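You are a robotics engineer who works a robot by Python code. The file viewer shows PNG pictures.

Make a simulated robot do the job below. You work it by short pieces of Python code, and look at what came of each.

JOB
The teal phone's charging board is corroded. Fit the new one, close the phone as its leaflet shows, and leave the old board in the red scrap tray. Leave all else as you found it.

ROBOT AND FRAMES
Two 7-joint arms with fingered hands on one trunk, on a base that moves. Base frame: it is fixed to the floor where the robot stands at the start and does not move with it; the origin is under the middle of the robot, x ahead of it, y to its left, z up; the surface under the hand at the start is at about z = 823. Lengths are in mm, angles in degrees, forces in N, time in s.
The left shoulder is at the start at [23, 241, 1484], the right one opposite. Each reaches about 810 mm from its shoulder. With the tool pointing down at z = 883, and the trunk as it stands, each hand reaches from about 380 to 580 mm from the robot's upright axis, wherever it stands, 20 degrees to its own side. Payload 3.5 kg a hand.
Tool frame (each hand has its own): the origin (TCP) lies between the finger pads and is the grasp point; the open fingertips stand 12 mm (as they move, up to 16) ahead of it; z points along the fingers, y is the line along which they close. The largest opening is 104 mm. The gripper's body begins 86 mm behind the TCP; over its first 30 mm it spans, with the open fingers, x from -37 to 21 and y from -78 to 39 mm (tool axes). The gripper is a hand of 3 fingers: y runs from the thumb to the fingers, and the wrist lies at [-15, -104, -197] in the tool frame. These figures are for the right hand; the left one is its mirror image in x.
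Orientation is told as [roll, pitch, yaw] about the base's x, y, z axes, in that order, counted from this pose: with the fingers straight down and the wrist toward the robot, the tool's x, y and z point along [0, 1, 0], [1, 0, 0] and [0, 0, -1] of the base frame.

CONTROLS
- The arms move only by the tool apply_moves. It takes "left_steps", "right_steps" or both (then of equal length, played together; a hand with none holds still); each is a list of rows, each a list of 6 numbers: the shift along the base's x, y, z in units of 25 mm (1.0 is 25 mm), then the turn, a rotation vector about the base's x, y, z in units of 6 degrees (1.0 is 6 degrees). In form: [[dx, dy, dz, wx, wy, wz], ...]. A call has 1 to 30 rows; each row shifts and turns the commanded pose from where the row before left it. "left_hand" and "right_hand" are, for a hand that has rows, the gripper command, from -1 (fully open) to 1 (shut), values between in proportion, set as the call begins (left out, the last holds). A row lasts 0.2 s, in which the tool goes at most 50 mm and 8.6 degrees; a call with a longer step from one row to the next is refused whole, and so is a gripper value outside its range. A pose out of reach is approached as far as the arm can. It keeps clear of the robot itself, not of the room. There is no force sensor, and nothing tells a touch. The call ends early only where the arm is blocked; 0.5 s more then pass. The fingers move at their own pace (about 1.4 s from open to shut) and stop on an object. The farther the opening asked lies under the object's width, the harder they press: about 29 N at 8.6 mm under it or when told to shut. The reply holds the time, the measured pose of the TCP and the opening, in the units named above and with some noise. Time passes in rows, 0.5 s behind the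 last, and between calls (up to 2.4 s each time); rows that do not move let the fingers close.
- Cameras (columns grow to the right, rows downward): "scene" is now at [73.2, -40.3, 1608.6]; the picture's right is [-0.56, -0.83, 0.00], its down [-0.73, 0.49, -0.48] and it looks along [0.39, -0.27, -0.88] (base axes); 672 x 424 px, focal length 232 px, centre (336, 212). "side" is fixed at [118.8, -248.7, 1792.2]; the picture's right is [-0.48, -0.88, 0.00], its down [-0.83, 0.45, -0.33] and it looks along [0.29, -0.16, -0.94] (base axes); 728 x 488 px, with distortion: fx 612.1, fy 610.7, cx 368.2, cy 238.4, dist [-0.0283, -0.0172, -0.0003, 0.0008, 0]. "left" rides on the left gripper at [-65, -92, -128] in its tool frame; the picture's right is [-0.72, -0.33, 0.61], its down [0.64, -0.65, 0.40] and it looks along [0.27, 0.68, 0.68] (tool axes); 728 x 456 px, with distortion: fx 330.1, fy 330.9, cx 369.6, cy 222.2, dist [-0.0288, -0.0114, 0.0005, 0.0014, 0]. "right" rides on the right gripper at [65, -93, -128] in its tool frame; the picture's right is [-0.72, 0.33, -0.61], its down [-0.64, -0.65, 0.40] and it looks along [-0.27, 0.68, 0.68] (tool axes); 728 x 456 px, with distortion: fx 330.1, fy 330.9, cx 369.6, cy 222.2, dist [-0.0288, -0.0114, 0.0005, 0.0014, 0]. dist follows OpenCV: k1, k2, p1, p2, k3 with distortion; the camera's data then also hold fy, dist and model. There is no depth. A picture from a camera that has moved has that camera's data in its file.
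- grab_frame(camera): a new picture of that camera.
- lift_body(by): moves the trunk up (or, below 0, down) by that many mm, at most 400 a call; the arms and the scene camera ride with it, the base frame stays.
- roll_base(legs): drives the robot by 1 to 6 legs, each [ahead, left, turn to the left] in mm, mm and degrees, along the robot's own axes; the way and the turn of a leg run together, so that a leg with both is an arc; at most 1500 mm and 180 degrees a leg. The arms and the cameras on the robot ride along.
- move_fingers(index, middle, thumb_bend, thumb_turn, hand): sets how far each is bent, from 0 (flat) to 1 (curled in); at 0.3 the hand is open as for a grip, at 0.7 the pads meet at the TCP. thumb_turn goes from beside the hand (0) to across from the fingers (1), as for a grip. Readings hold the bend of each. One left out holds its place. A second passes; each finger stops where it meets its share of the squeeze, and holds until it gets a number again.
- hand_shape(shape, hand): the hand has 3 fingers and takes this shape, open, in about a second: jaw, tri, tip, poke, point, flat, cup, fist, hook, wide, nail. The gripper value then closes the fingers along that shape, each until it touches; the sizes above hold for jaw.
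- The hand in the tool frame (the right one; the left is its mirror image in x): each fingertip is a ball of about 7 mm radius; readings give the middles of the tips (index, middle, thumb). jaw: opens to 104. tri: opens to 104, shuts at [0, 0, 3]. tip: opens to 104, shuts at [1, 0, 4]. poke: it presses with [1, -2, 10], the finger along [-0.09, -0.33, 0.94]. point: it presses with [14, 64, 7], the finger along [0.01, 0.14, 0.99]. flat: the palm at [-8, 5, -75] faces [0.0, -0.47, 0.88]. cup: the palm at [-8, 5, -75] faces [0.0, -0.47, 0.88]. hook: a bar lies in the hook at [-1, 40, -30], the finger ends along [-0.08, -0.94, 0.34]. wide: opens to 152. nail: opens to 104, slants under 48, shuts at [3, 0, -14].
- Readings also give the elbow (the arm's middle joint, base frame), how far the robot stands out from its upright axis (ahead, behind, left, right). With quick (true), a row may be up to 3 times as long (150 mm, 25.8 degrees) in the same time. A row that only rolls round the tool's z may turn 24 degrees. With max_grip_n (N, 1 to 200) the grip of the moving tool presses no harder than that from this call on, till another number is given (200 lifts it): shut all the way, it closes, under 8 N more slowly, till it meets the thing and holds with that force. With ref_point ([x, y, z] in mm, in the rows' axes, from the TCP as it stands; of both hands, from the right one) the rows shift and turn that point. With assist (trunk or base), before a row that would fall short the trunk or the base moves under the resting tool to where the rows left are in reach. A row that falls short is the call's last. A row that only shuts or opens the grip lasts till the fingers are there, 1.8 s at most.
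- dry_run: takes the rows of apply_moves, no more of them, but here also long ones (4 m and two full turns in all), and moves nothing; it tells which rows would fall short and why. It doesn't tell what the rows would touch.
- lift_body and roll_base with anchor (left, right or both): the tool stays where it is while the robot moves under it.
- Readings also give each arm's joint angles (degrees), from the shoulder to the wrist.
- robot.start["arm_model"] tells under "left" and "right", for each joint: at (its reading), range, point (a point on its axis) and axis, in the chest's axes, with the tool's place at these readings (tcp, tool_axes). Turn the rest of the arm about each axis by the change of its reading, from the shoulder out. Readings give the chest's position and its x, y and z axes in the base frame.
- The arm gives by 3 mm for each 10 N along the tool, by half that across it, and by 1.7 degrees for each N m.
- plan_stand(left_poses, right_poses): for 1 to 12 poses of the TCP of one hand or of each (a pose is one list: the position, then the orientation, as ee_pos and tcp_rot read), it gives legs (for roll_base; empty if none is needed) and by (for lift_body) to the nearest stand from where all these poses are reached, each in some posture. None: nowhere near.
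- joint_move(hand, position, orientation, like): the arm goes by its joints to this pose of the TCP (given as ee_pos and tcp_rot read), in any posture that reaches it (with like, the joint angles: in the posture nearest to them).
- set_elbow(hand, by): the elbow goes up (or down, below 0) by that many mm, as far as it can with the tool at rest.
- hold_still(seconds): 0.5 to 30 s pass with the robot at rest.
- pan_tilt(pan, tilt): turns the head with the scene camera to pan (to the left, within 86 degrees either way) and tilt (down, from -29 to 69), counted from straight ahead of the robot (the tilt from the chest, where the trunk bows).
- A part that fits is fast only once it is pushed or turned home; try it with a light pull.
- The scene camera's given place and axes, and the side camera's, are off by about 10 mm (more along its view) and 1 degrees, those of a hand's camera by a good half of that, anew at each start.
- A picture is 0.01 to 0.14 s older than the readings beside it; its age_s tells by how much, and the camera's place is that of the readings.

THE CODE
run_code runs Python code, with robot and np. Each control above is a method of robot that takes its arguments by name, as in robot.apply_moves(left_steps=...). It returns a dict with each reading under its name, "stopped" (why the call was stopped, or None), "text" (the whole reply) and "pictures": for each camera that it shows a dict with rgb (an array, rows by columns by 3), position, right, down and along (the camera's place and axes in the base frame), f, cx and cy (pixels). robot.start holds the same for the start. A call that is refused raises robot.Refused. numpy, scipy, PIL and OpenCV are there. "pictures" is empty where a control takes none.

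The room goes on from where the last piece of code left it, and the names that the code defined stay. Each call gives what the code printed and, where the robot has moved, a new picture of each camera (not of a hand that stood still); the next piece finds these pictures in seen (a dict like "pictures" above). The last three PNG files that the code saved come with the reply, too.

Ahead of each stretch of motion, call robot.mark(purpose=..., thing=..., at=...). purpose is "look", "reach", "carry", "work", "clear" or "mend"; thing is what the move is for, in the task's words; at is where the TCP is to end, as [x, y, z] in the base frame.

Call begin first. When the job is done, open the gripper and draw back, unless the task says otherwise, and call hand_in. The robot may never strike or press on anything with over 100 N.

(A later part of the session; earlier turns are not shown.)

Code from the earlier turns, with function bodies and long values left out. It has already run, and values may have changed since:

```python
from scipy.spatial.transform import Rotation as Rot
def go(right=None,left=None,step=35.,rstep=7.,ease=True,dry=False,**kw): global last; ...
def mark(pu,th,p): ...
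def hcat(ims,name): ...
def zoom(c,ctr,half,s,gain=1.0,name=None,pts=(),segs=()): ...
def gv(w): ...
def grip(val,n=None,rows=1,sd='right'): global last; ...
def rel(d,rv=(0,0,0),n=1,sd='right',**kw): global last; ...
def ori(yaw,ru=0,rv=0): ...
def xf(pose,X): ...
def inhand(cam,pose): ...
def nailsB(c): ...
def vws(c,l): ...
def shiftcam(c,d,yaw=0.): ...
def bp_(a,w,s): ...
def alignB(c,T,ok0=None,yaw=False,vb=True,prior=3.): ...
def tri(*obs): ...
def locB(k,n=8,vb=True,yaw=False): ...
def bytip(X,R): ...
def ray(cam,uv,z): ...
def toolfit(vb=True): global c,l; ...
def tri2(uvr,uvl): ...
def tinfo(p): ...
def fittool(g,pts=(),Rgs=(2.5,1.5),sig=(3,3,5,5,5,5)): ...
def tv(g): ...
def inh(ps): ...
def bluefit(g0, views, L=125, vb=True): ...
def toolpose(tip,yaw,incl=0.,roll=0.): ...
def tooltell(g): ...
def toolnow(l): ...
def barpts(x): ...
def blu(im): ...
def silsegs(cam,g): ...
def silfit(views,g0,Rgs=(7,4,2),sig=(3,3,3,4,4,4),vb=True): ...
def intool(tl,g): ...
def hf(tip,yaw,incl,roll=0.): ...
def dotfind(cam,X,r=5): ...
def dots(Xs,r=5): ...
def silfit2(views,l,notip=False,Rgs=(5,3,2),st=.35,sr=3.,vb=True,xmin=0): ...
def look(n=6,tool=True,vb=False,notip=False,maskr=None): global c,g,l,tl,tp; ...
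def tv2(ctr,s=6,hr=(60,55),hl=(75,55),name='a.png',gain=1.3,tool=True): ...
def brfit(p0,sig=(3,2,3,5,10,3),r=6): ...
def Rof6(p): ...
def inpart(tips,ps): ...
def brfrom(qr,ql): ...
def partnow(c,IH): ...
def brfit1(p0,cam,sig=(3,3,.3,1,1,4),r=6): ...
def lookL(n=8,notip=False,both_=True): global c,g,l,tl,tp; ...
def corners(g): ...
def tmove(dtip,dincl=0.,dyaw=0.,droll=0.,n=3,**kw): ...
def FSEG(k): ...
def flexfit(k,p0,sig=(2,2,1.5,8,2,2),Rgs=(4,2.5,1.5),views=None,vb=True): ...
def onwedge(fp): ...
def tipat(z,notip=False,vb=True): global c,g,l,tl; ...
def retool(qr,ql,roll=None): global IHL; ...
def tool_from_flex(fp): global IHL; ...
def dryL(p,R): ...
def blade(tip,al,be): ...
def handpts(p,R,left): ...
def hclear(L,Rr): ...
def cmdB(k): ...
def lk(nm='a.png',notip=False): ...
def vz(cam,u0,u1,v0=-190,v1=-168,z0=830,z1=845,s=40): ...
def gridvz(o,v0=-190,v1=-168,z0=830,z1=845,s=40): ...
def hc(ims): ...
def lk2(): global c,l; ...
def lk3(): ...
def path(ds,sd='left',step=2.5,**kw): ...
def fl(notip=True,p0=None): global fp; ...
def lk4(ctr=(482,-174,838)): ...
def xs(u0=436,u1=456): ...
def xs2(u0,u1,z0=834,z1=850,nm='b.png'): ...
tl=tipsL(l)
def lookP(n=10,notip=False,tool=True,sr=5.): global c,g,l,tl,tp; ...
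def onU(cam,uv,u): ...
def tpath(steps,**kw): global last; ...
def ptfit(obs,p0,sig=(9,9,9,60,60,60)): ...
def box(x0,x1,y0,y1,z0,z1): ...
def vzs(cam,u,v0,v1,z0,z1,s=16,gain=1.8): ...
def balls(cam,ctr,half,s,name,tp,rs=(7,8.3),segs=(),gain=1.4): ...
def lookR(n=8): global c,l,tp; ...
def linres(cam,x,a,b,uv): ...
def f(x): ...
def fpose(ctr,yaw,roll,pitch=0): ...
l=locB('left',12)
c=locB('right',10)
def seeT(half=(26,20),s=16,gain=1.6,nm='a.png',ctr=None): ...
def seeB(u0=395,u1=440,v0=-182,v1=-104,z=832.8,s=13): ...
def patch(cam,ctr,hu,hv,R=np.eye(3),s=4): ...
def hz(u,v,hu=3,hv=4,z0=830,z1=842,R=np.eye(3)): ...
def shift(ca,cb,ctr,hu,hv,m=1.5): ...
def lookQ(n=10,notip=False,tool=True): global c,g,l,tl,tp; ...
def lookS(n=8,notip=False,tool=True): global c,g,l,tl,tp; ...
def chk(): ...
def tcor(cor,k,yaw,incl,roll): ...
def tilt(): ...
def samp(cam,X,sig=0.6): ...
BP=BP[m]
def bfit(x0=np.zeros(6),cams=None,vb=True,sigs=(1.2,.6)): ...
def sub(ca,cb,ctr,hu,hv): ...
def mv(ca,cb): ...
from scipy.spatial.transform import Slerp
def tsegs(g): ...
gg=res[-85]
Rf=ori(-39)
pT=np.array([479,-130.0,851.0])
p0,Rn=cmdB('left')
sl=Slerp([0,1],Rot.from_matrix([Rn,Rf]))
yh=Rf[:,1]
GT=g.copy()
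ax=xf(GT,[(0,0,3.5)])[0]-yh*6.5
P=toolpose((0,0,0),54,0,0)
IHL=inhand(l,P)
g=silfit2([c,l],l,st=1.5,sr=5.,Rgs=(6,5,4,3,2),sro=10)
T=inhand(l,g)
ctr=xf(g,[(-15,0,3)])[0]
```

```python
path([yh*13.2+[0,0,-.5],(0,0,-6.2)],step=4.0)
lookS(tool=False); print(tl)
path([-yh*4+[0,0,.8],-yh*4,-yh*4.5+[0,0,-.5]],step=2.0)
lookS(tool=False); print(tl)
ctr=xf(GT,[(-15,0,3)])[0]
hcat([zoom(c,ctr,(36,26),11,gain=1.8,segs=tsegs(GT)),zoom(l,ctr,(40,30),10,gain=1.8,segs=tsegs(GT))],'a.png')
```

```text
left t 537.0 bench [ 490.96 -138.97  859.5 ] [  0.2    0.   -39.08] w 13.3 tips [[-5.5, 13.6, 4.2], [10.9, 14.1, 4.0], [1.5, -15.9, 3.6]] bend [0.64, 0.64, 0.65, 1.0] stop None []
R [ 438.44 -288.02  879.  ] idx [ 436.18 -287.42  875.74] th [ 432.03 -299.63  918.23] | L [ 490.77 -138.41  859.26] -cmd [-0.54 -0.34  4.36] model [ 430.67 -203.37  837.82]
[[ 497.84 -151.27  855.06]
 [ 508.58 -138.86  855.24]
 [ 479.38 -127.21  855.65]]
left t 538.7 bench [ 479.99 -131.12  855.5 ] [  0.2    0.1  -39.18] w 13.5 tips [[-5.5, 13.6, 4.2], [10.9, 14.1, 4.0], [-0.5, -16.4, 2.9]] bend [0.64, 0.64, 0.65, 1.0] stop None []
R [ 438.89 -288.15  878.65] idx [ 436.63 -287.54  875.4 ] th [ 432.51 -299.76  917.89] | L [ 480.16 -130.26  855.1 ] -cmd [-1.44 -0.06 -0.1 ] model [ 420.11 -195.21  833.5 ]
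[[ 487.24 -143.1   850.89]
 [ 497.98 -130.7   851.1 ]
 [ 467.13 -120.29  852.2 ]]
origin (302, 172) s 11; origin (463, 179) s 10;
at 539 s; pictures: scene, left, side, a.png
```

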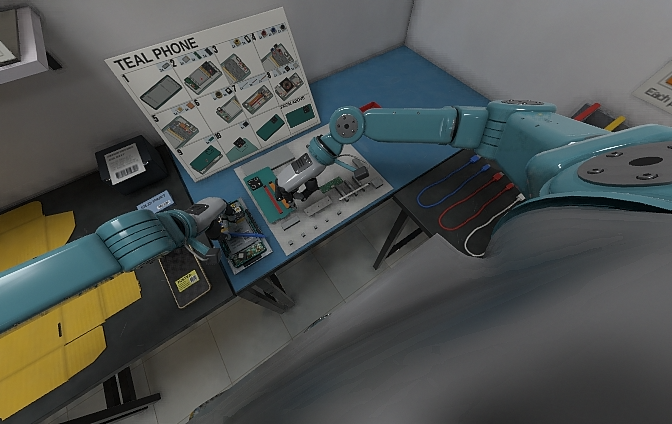

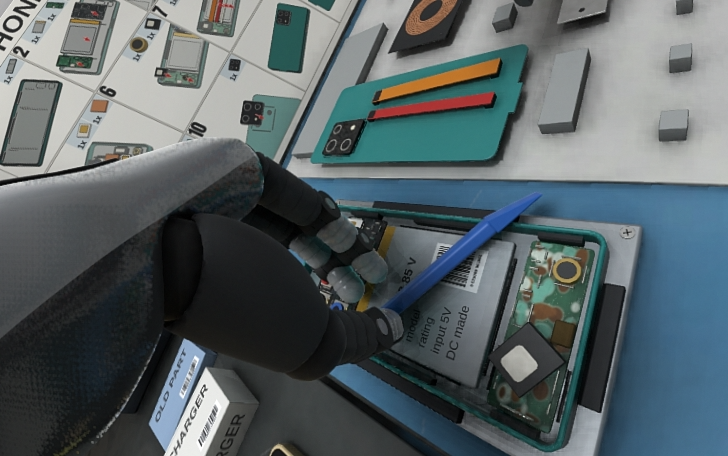

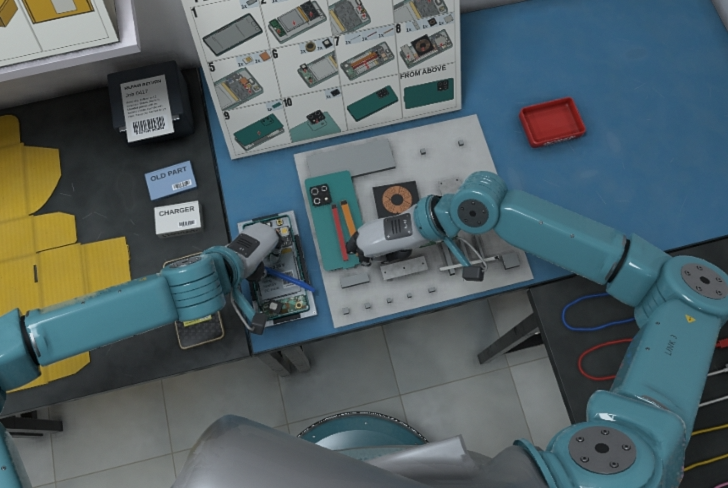

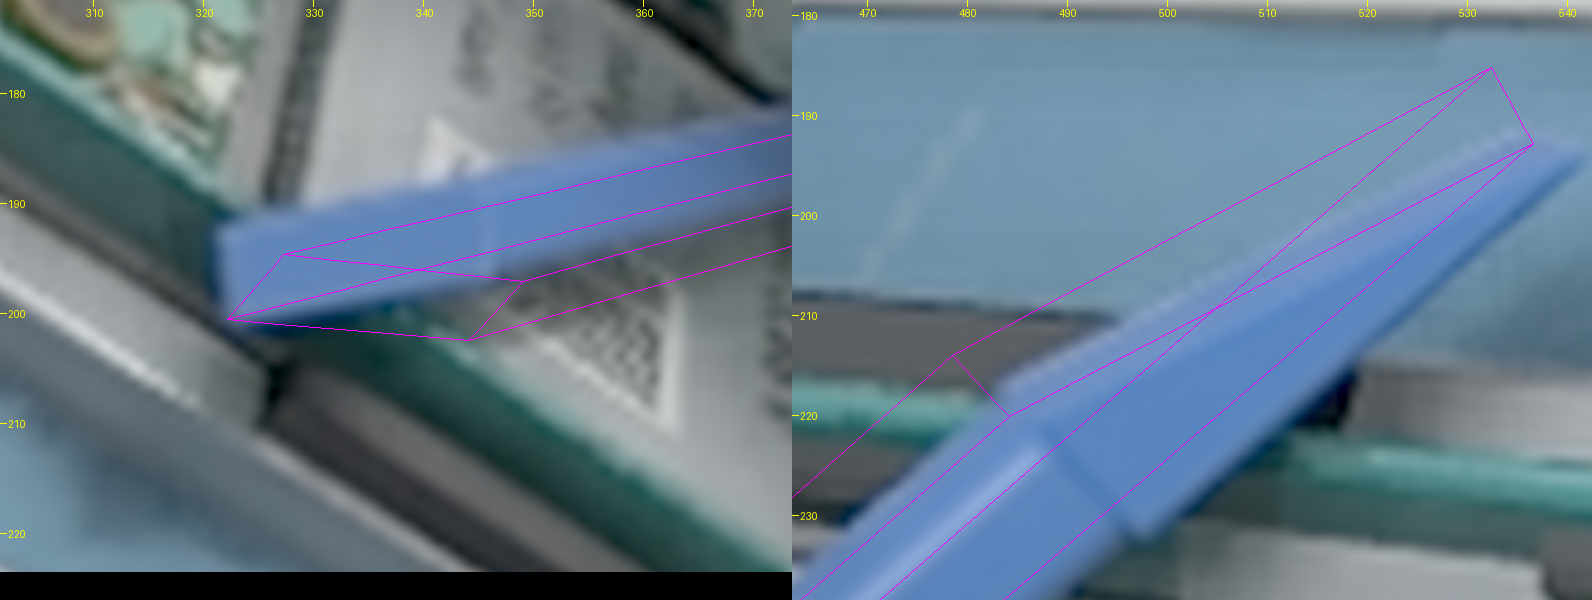

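```python
for ro in(-50,-30):
    ax=xf(GT,[(0,0,3.5)])[0]-yh*3.5+[0,0,1]; P=toolpose((0,0,0),54,0,ro); P[:3]=ax-xf(P,[(0,0,3.5)])[0]
    IHL=inhand(l,P); g=silfit2([c,l],l,st=1.5,sr=5.,Rgs=(6,5,4,3,2),sro=15)
print(xf(g,[(0,0,3.5),(-88,0,3.5),(-127,0,3.5)]).round(1)); print(tl)
T=inhand(l,g); print('axis in hand',(T[0]+T[1]@[-88,0,3.5]).round(1))
ctr=xf(g,[(-15,0,3)])[0]
hcat([zoom(c,ctr,(36,26),11,gain=1.8,segs=tsegs(g)),zoom(l,ctr,(40,30),10,gain=1.8,segs=tsegs(g))],'a.png')
hcat([zoom(l,(380,315),(40,35),9,gain=1.8),zoom(c,tl[2],(40,35),9,gain=1.8)],'b.png')
```

```text
sil n [84, 55] med 0.21 x [ 0.14  0.07  0.73 10.03  0.35 -0.12] tool tip [ 421.36 -195.79  842.51] yaw 53.7 incl 0.2 roll -40.0
sil n [84, 55] med 0.20 x [ 0.15  0.33  0.66 -9.95  0.33 -0.18] tool tip [ 421.36 -195.8   842.51] yaw 53.7 incl 0.2 roll -40.0
[[ 423.2 -197.1  845.2]
 [ 475.3 -126.2  845.4]
 [ 498.4  -94.8  845.6]]
[[ 487.24 -143.1   850.89]
 [ 497.98 -130.7   851.1 ]
 [ 467.13 -120.29  852.2 ]]
axis in hand [ 0.  -6.3  9.7]
origin (300, 168) s 11; origin (466, 182) s 10; origin (340, 280) s 9; origin (336, 137) s 9;
at 539 s; pictures: a.png, b.png
```

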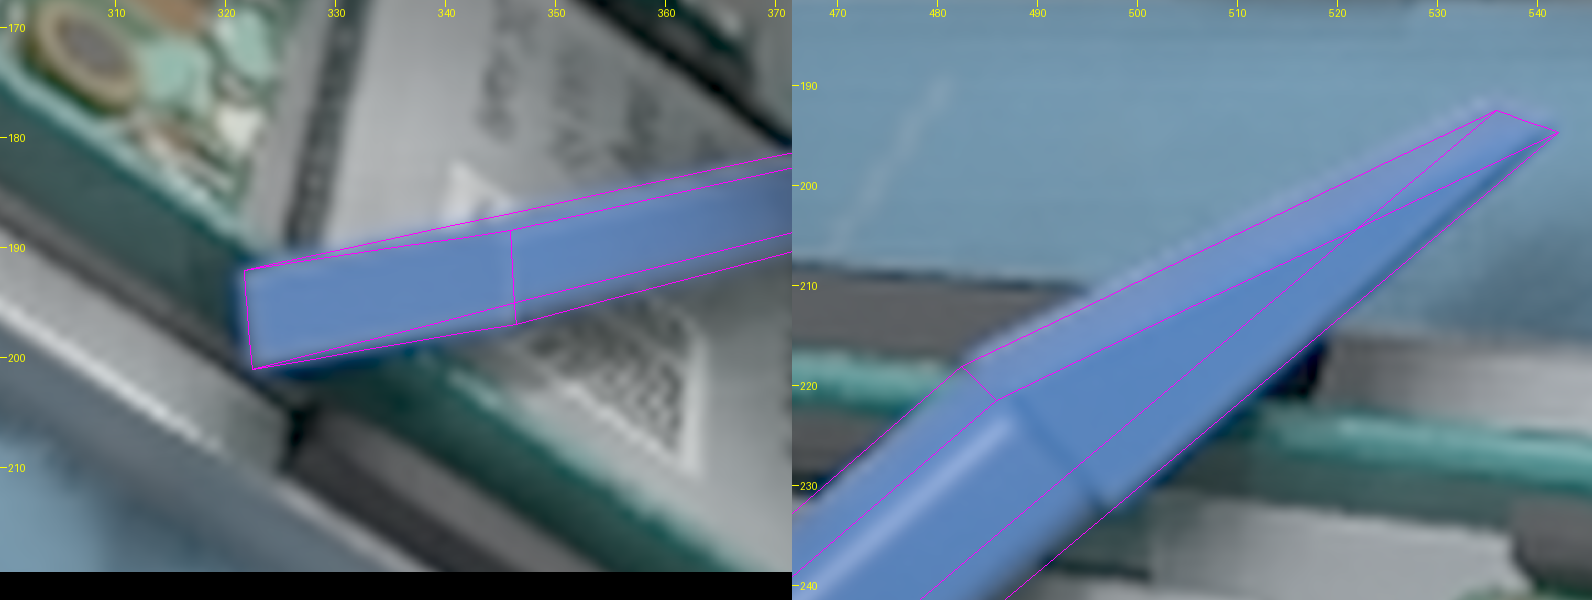

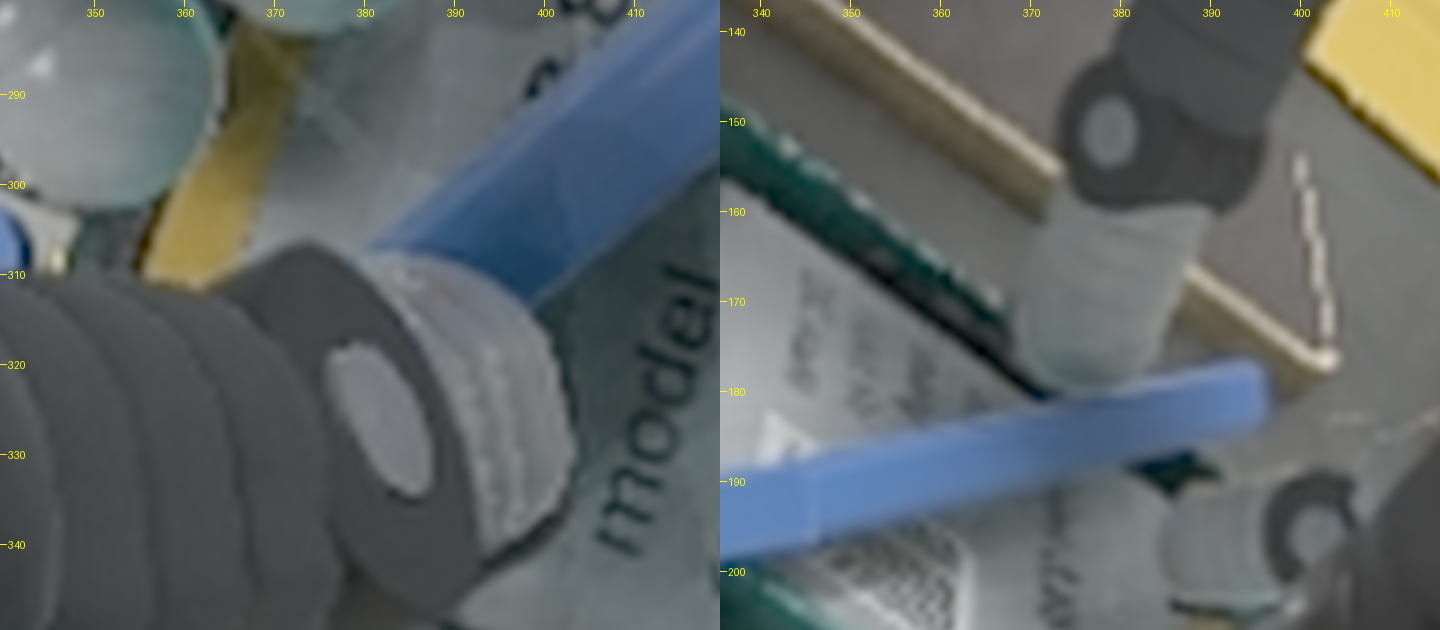

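```python
GT=g.copy()
path([-yh*3.5+[0,0,-1.0],-yh*3.2+[0,0,-1.0]],step=1.8)
lookS(tool=False); print(tl)
for ro in(-85,0):
    ax=xf(GT,[(0,0,3.5)])[0]-yh*(2.8 if ro==0 else -3)+[0,0,-1.2]; P=toolpose((0,0,0),54,0,ro); P[:3]=ax-xf(P,[(0,0,3.5)])[0]
    IHL=inhand(l,P); g=silfit2([c,l],l,st=1.5,sr=5.,Rgs=(6,5,4,3,2),sro=15)
print(xf(g,[(0,0,3.5),(-88,0,3.5),(-127,0,3.5)]).round(1)); print(tl)
T=inhand(l,g); print('axis in hand',(T[0]+T[1]@[-88,0,3.5]).round(1))
ctr=xf(g,[(-15,0,3)])[0]
hcat([zoom(c,ctr,(36,26),11,gain=1.8,segs=tsegs(g)),zoom(l,ctr,(40,30),10,gain=1.8,segs=tsegs(g))],'a.png')
```

```text
left t 540.2 bench [ 476.71 -126.92  852.4 ] [  0.2    0.   -39.08] w 13.0 tips [[-5.5, 13.6, 4.2], [10.9, 14.1, 4.0], [-0.2, -15.7, 3.4]] bend [0.64, 0.64, 0.65, 1.0] stop None []
R [ 438.89 -288.12  878.62] idx [ 436.63 -287.52  875.36] th [ 432.51 -299.74  917.86] | L [ 475.16 -127.19  852.6 ] -cmd [-1.23 -1.21 -0.6 ] model [ 416.82 -192.91  839.51]
[[ 482.25 -140.03  848.4 ]
 [ 492.98 -127.62  848.61]
 [ 462.85 -117.44  849.2 ]]
sil n [69, 52] med 0.26 x [ 3.39 -0.22 -5.05 -8.6   0.38  0.09] tool tip [ 416.1  -196.35  843.84] yaw 53.6 incl 0.1 roll -86.4
sil n [75, 59] med 0.24 x [ 0.74  0.71 -0.05 -0.61  0.38 -0.39] tool tip [ 420.59 -195.96  839.82] yaw 53.6 incl 0.4 roll -0.6
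[[ 420.6 -196.   843.3]
 [ 472.8 -125.2  843.9]
 [ 496.   -93.8  844.1]]
[[ 482.25 -140.03  848.4 ]
 [ 492.98 -127.62  848.61]
 [ 462.85 -117.44  849.2 ]]
axis in hand [ 0.1 -3.1  8.7]
origin (297, 167) s 11; origin (461, 177) s 10;
at 540 s; pictures: scene, left, side, a.png
```

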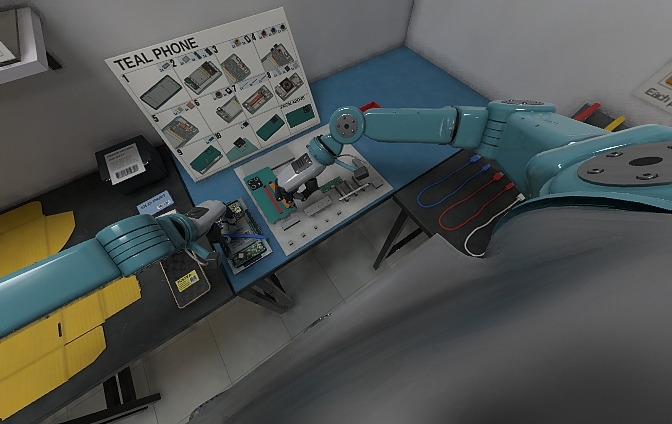

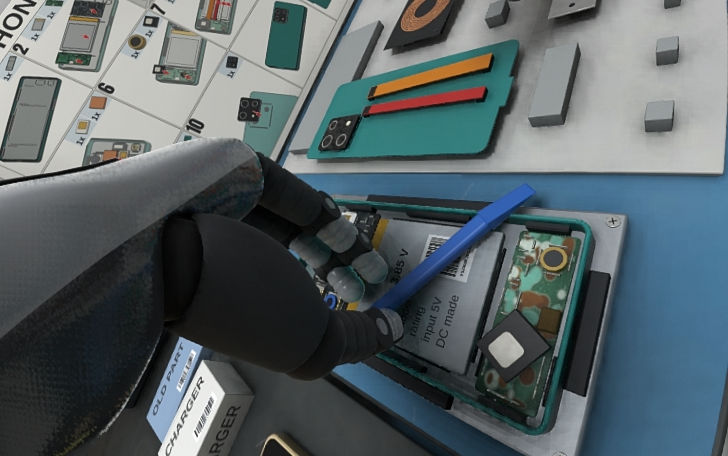

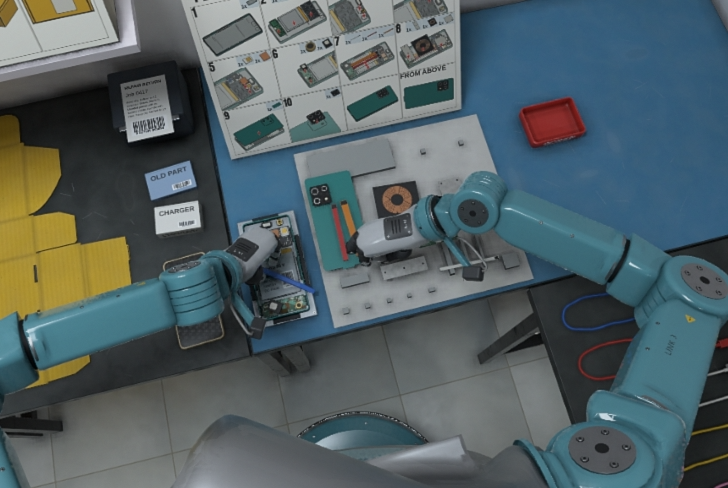

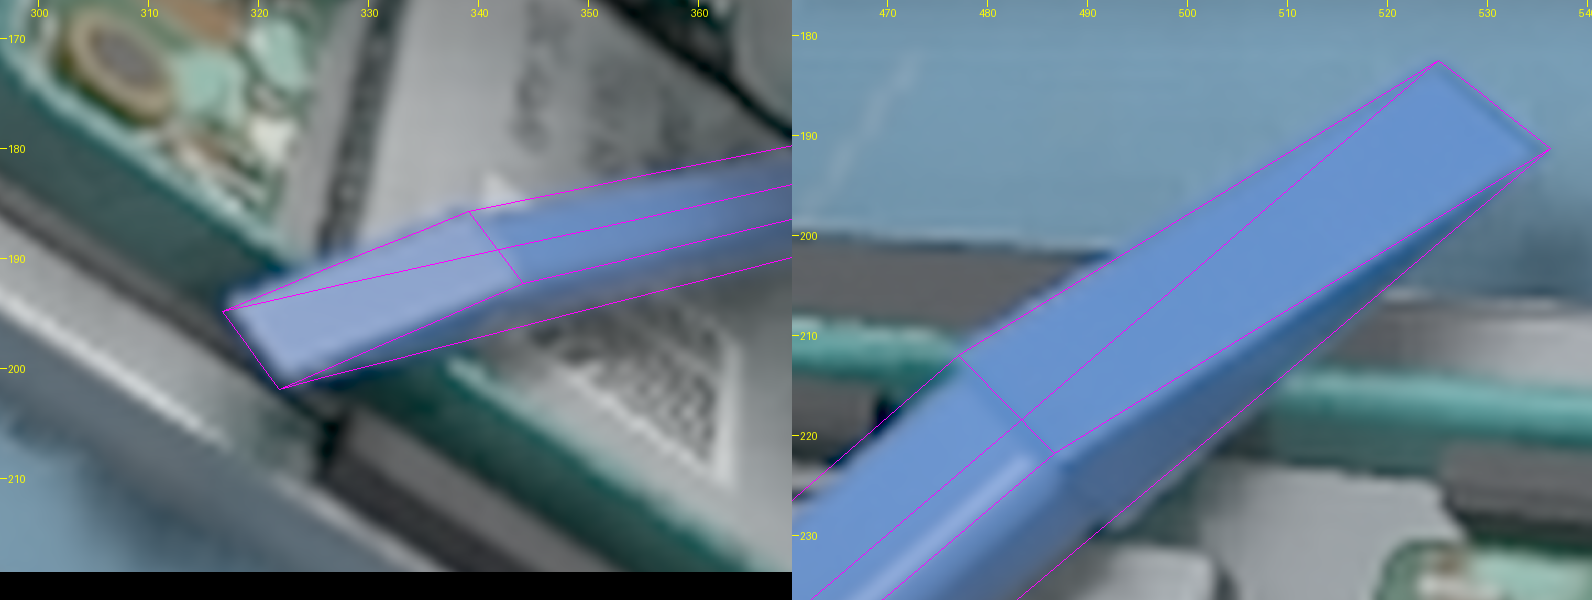

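```python
GT=g.copy()
path([-yh*1.0+[0,0,-5.5]],step=2.8)
grip(1.0,7,rows=5,sd='left'); grip(1.0,20,rows=1,sd='left')
lookS(tool=False); IHL=inhand(l,GT); g=silfit2([c,l],l,st=1,sr=5.,Rgs=(6,5,4,3,2),sro=15)
T=inhand(l,g); print('tip',T[0].round(1),'axis in hand',(T[0]+T[1]@[-88,0,3.5]).round(1))
ctr=xf(g,[(-15,0,3)])[0]
hcat([zoom(c,ctr,(36,26),11,gain=1.8,segs=tsegs(g)),zoom(l,ctr,(40,30),10,gain=1.8,segs=tsegs(g))],'a.png')
```

```text
left t 540.8 bench [ 473.88 -126.01  848.3 ] [  0.1   -0.   -39.08] w 13.0 tips [[-5.5, 13.6, 4.2], [10.9, 14.1, 4.0], [-0.2, -15.7, 3.4]] bend [0.64, 0.64, 0.65, 1.0] stop None []
left t 542.0 bench [ 473.8  -125.72  848.2 ] [  0.2    0.1  -39.08] w 3.2 tips [[-6.9, 9.2, 4.2], [10.5, 8.4, 4.8], [-0.5, -9.7, 3.2]] bend [0.69, 0.69, 0.69, 1.0] stop None []
left t 542.7 bench [ 473.85 -125.91  848.2 ] [  0.2    0.   -39.08] w 0.8 tips [[-8.1, 7.0, 3.9], [10.9, 8.2, 3.0], [0.3, -8.9, 3.1]] bend [0.69, 0.69, 0.69, 1.0] stop None []
R [ 438.86 -288.14  878.66] idx [ 436.59 -287.54  875.4 ] th [ 432.47 -299.76  917.9 ] | L [ 474.11 -126.13  848.43] -cmd [-1.5  -0.78  0.73] model [ 419.87 -194.23  836.17]
sil n [58, 60] med 0.21 x [ 0.34  1.8   0.15 -3.39  0.09 -4.67] tool tip [ 415.63 -192.33  840.12] yaw 48.9 incl 0.3 roll -4.0
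tip [-88.3  -3.5   8.1] axis in hand [-0.3 -0.4  4.4]
origin (293, 163) s 11; origin (463, 176) s 10;
at 543 s; pictures: scene, left, side, a.png
```

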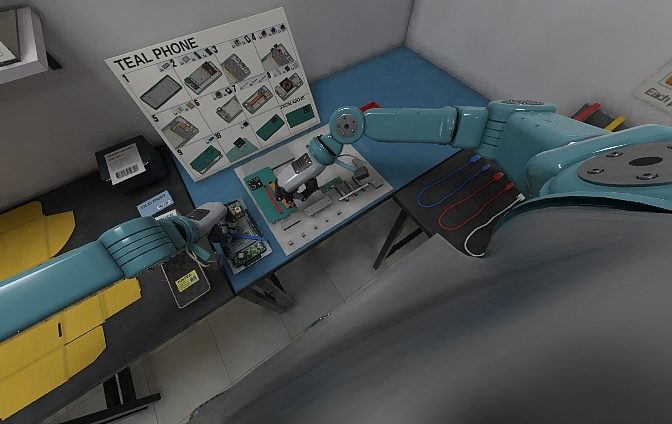

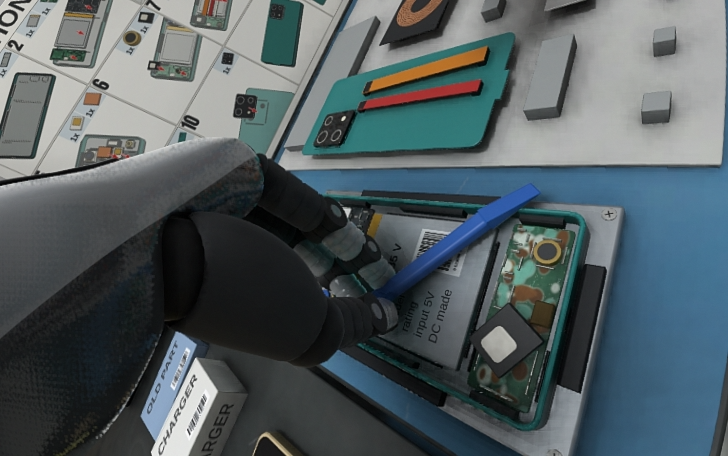

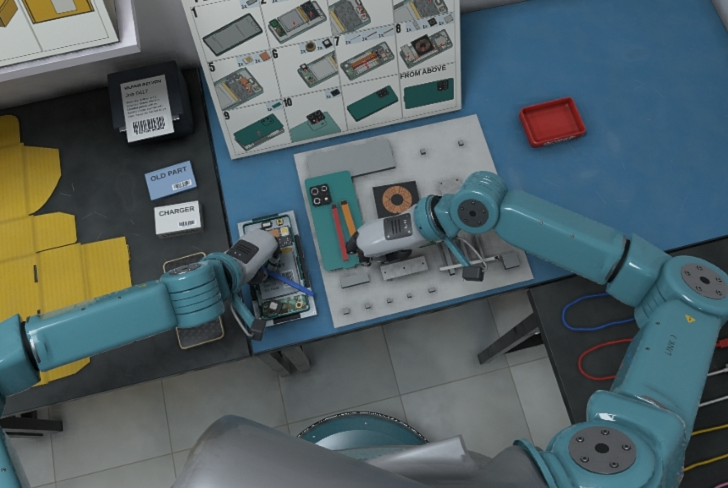

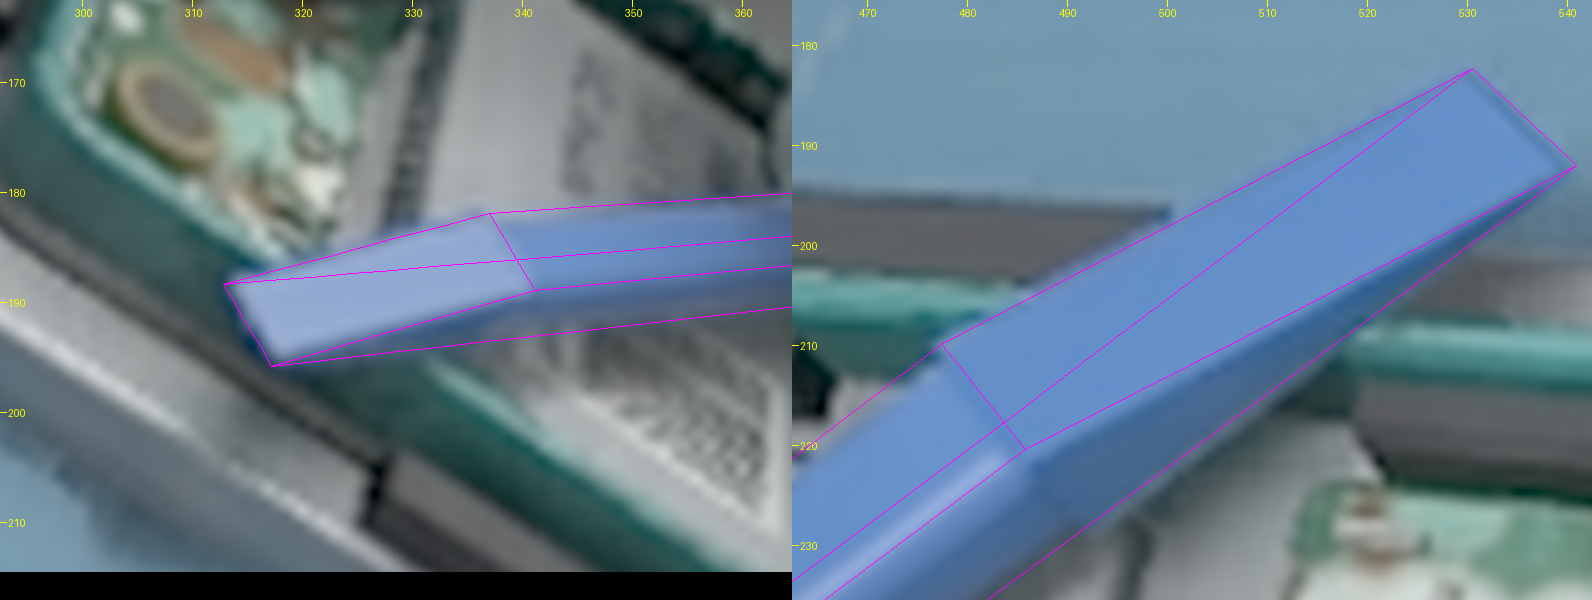

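```python
IHL=inhand(l,g)
w0=(cmdB('left')[0]+[0,0,12],cmdB('left')[1]); w1=hf((425,-160,855),25,22,0); w2=hf((425.0,-137.5,841),2,45,0)
w2=(w2[0]-[0.5,0,1.3],w2[1]); print(w2[0].round(1))
mark('work','old charging board (prise its far edge up)',w2[0])
go(left=[w0,w1,w2],step=12,rstep=5,max_grip_n=20)
lookS(); print(corners(g).round(2)); seeT(); T=inhand(l,g); print('tip',T[0].round(1),'axis in hand',(T[0]+T[1]@[-88,0,3.5]).round(1))
```

```text
[ 481.4 -135.6  907.8]
left t 546.3 bench [ 480.32 -137.86  907.8 ] [ 44.7   -3.9  -89.18] w 0.9 tips [[-7.0, 7.2, 3.6], [11.8, 7.6, 3.9], [0.3, -8.9, 3.1]] bend [0.7, 0.69, 0.69, 1.0] stop None []
R [ 438.91 -288.09  878.58] idx [ 436.65 -287.49  875.32] th [ 432.53 -299.71  917.82] | L [ 480.82 -137.66  908.48] -cmd [-0.54 -2.09  0.71] model [ 423.75 -139.5   840.58]
sil n [47, 59] med 0.21 x [-0.6  -0.15  0.09  0.25  0.04  0.09] tool tip [ 424.16 -139.5   841.02] yaw 2.1 incl 44.9 roll -0.0
[[ 424.29 -143.05  841.02]
 [ 424.03 -135.95  841.02]]
origin (306, 144) s 16; origin (508, 168) s 16; tip [-87.7  -3.5   8.1] axis in hand [ 0.3 -0.5  4.3]
at 546 s; pictures: scene, left, side, a.png
```

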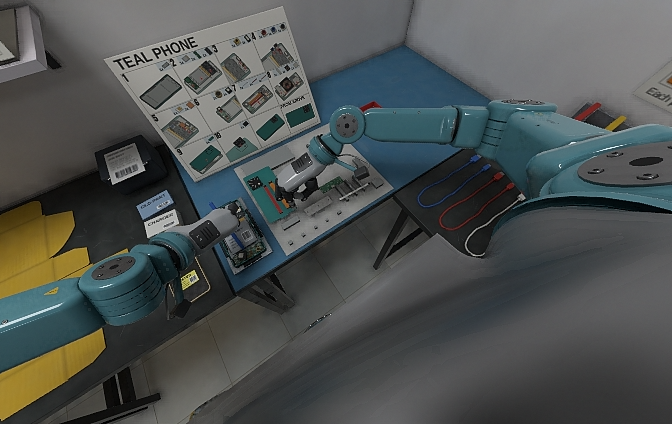

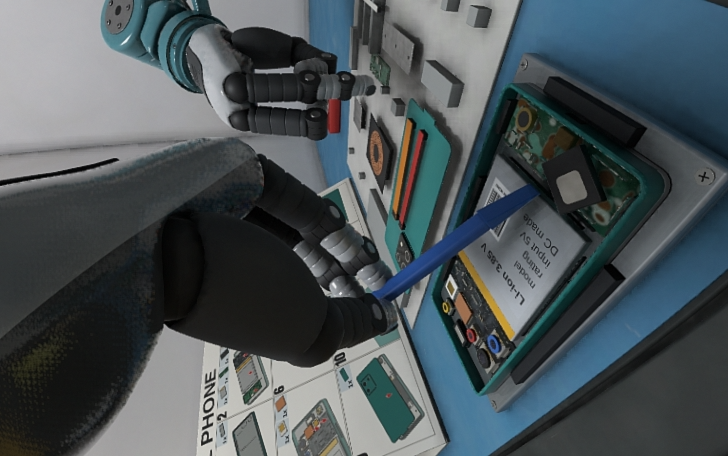

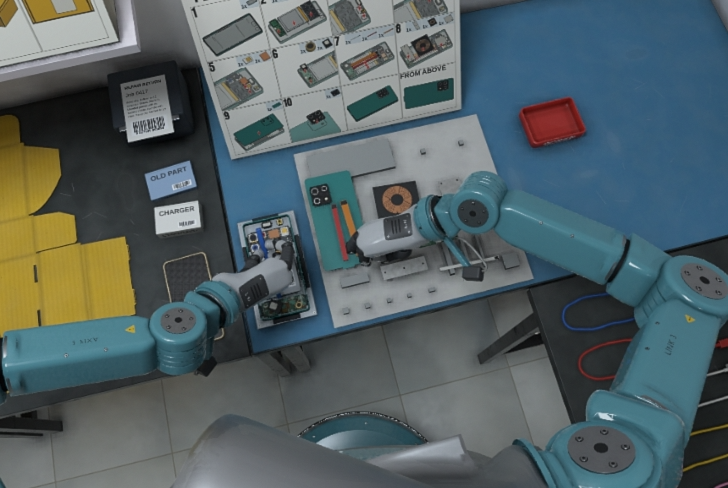

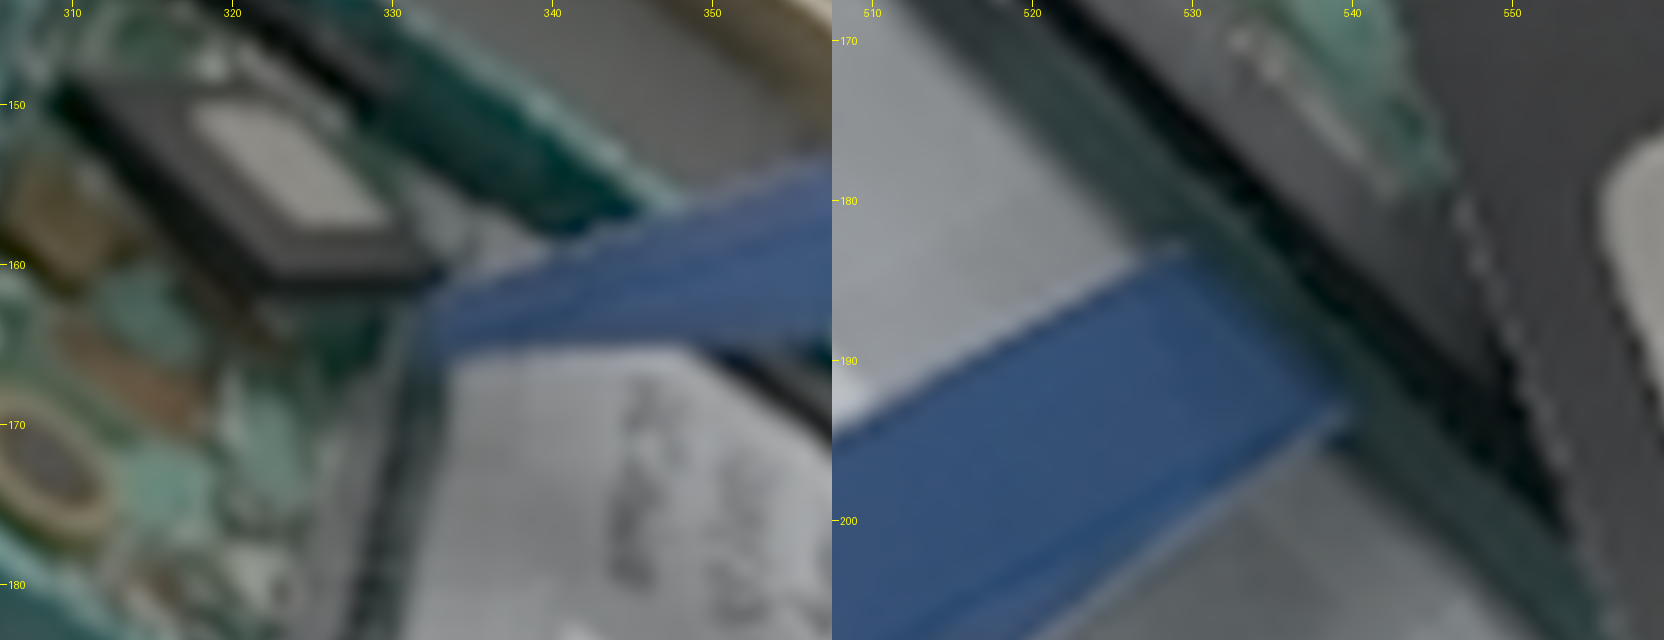

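```python
IHL=inhand(l,g)
tpath([((1.6,3.6,-4.5),0,1,0,2),((-0.3,0,-3.6),0,0,0,2)],max_grip_n=20)
lookS(); print(corners(g).round(2)); seeT(); T=inhand(l,g); print('tip',T[0].round(1)); c_ref=c; l_ref=l
```

```text
left t 547.4 bench [ 482.07 -130.77  900.8 ] [ 45.1   -4.2  -88.38] w 0.9 tips [[-7.0, 7.2, 3.6], [11.8, 7.6, 3.9], [0.3, -8.9, 3.1]] bend [0.7, 0.69, 0.69, 1.0] stop None []
R [ 438.92 -288.19  878.57] idx [ 436.66 -287.58  875.32] th [ 432.54 -299.81  917.81] | L [ 481.82 -131.79  900.6 ] -cmd [-0.8  -0.81  0.92] model [ 425.65 -134.77  832.77]
sil n [49, 55] med 0.16 x [-0.02 -0.27  0.15  0.71  0.02  0.78] tool tip [ 425.64 -135.83  832.87] yaw 4.3 incl 45.3 roll 1.3
[[ 425.82 -139.37  832.96]
 [ 425.46 -132.28  832.79]]
origin (303, 149) s 16; origin (507, 166) s 16; tip [-87.7  -2.4   8. ]
at 547 s; pictures: scene, left, side, a.png
```

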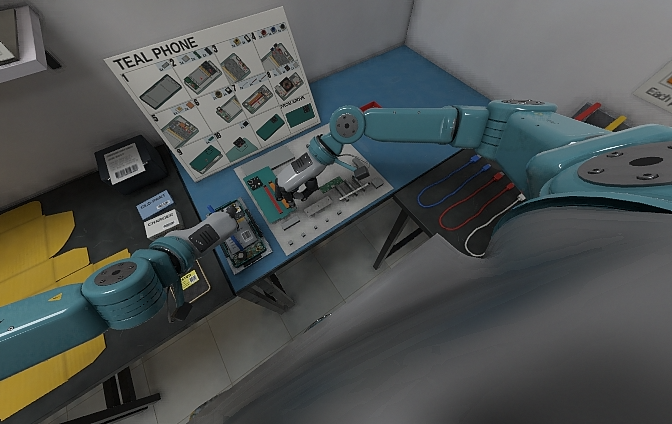

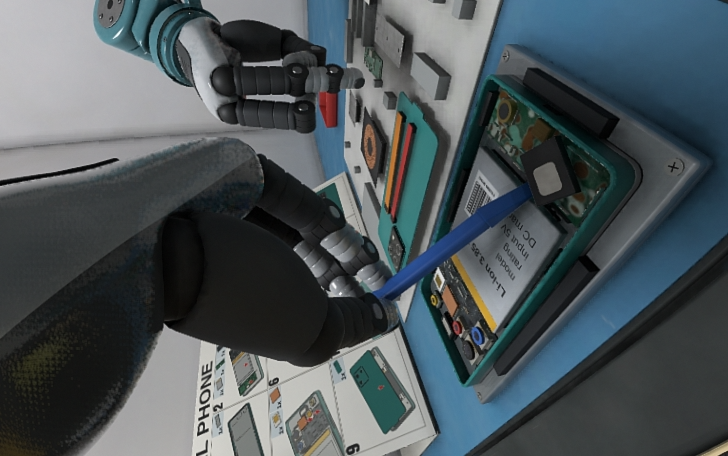

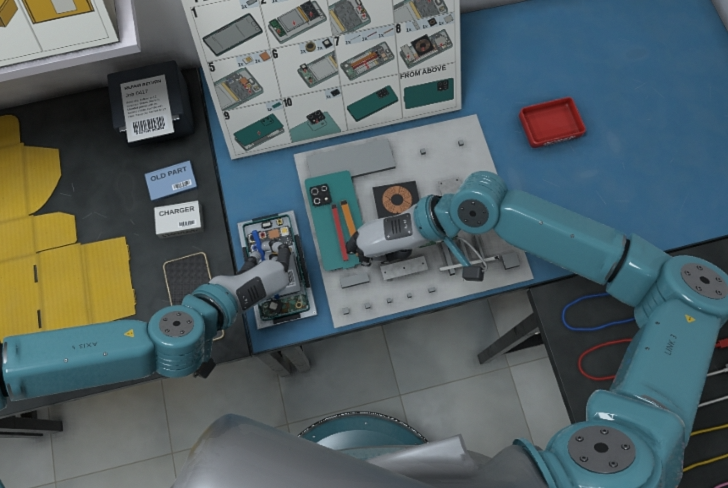

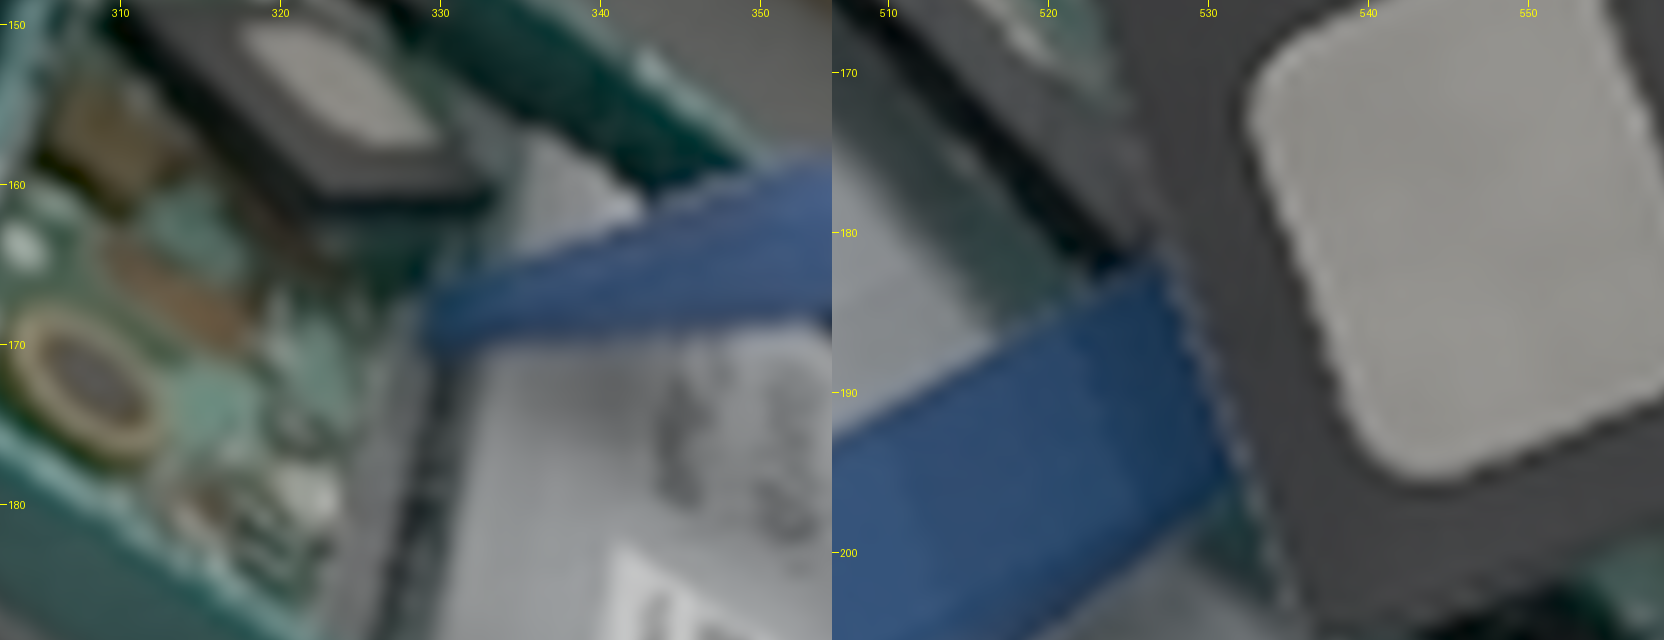

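```python
IHL=inhand(l,g)
tpath([((-1.6,0,-1.5),0,-1,-1,2),((-2.0,0,-0.6),-2,0,0,2)],max_grip_n=20)
lookS(); print(corners(g).round(2)); seeT(); T=inhand(l,g); print('tip',T[0].round(1)); mv(c_ref,c)
```

```text
left t 548.6 bench [ 480.71 -132.68  896.4 ] [ 43.3   -3.2  -88.48] w 0.9 tips [[-7.0, 7.2, 3.6], [11.8, 7.6, 3.9], [0.3, -8.9, 3.1]] bend [0.7, 0.69, 0.69, 1.0] stop None []
R [ 439.01 -288.13  878.5 ] idx [ 436.75 -287.53  875.25] th [ 432.64 -299.75  917.74] | L [ 481.47 -132.74  897.66] -cmd [ 0.07 -0.77  2.1 ] model [ 423.02 -135.51  831.82]
sil n [50, 56] med 0.19 x [-0.49  0.09  0.    0.65  0.42 -0.01] tool tip [ 423.87 -135.57  831.67] yaw 3.1 incl 43.8 roll 0.8
[[ 424.01 -139.12  831.72]
 [ 423.73 -132.03  831.62]]
origin (301, 149) s 16; origin (506, 168) s 16; tip [-87.2  -2.3   8.7]
bg [-0.44 -0.04] {'far': [-0.22, 0.07], 'mid': [-0.23, 0.16], 'near': [-0.16, -0.11], 'spk': [0.43, -1.18], 'mot': [-0.13, -0.11]}
at 549 s; pictures: scene, left, side, a.png
```

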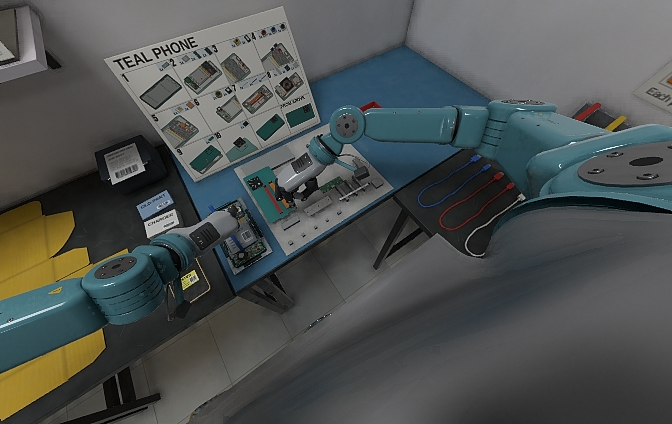

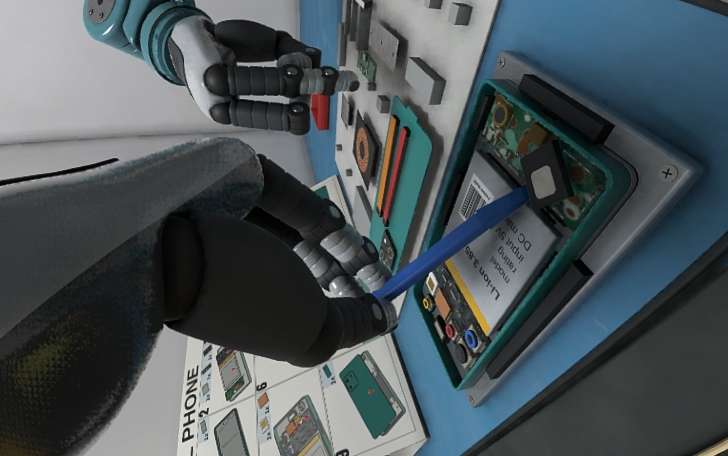

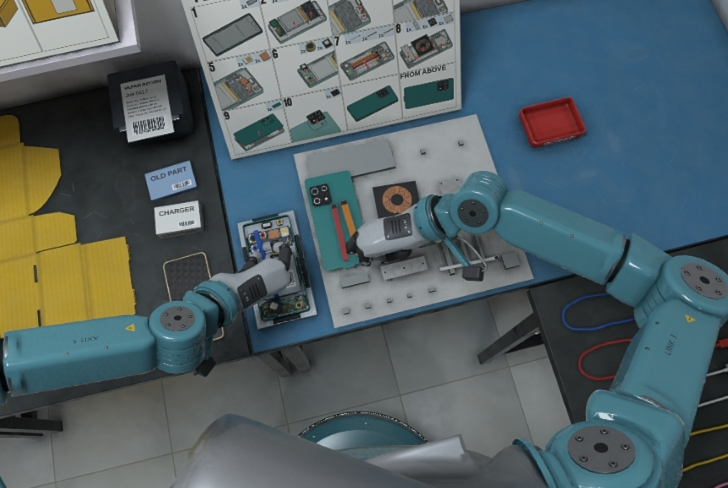

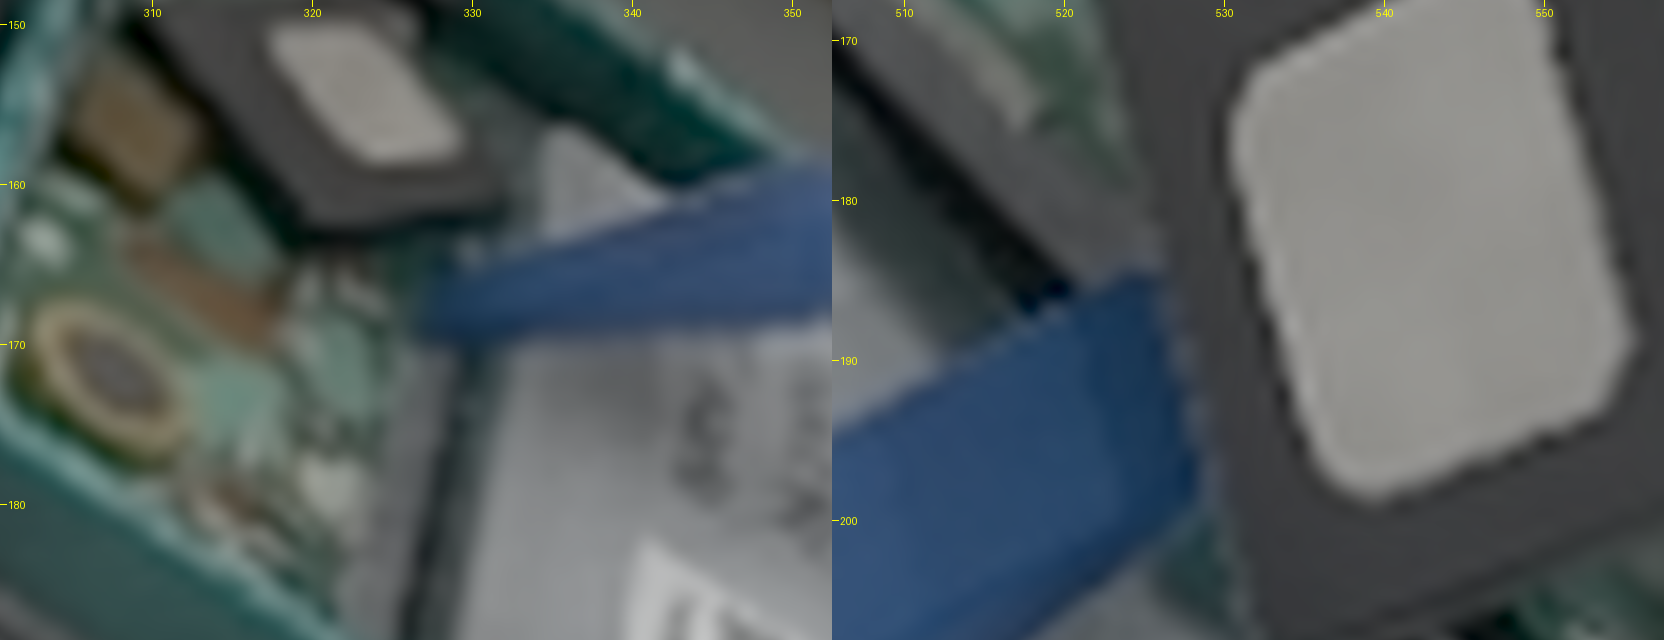

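```python
IHL=inhand(l,g); c_ref=c
tpath([((-0.9,0,0.0),-6,0,0,3),((-0.1,0,0.7),-11,0,0,6)],max_grip_n=20)
lookS(); print(corners(g).round(2)); seeT(); T=inhand(l,g); print('tip',T[0].round(1)); mv(c_ref,c)
BP_full=BP; BP=BP_full[(BP_full[:,1]<-147)]; bx=bfit([-.7,0,.7,-1.5,0,-3.5])
```

```text
left t 550.8 bench [ 497.8  -133.13  878.7 ] [ 26.5   -3.8  -87.38] w 0.9 tips [[-7.0, 7.2, 3.6], [11.8, 7.6, 3.9], [0.3, -8.9, 3.1]] bend [0.7, 0.69, 0.69, 1.0] stop None []
R [ 439.06 -288.03  878.56] idx [ 436.79 -287.43  875.31] th [ 432.69 -299.64  917.81] | L [ 497.28 -131.57  879.36] -cmd [ 0.24 -0.53  2.95] model [ 423.15 -135.64  832.8 ]
sil n [47, 55] med 0.12 x [-0.28  0.09 -0.15 -0.17 -0.48 -0.09] tool tip [ 423.07 -135.56  833.5 ] yaw 3.2 incl 26.6 roll 1.0
[[ 423.23 -139.11  833.56]
 [ 422.9  -132.02  833.43]]
origin (301, 147) s 16; origin (505, 168) s 16; tip [-86.9  -2.4   8.1]
bg [-0.25  0.06] {'far': [-0.83, 1.83], 'mid': [-0.57, 0.61], 'near': [-0.38, -0.12], 'spk': [-0.31, 1.1], 'mot': [-0.87, 0.52]}
board d [-0.63 -0.27  0.87] yaw,roll,pitch [-1.4 -0.  -3.9] rms 0.24
corners NL,FL,FR,NR [[399.7, -108.3, 832.7], [423.6, -108.9, 834.4], [421.9, -178.8, 834.4], [398.0, -178.3, 832.8]] far edge mid [[ 422.9 -137.9  834.4]]
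at 551 s; pictures: scene, left, side, a.png
```

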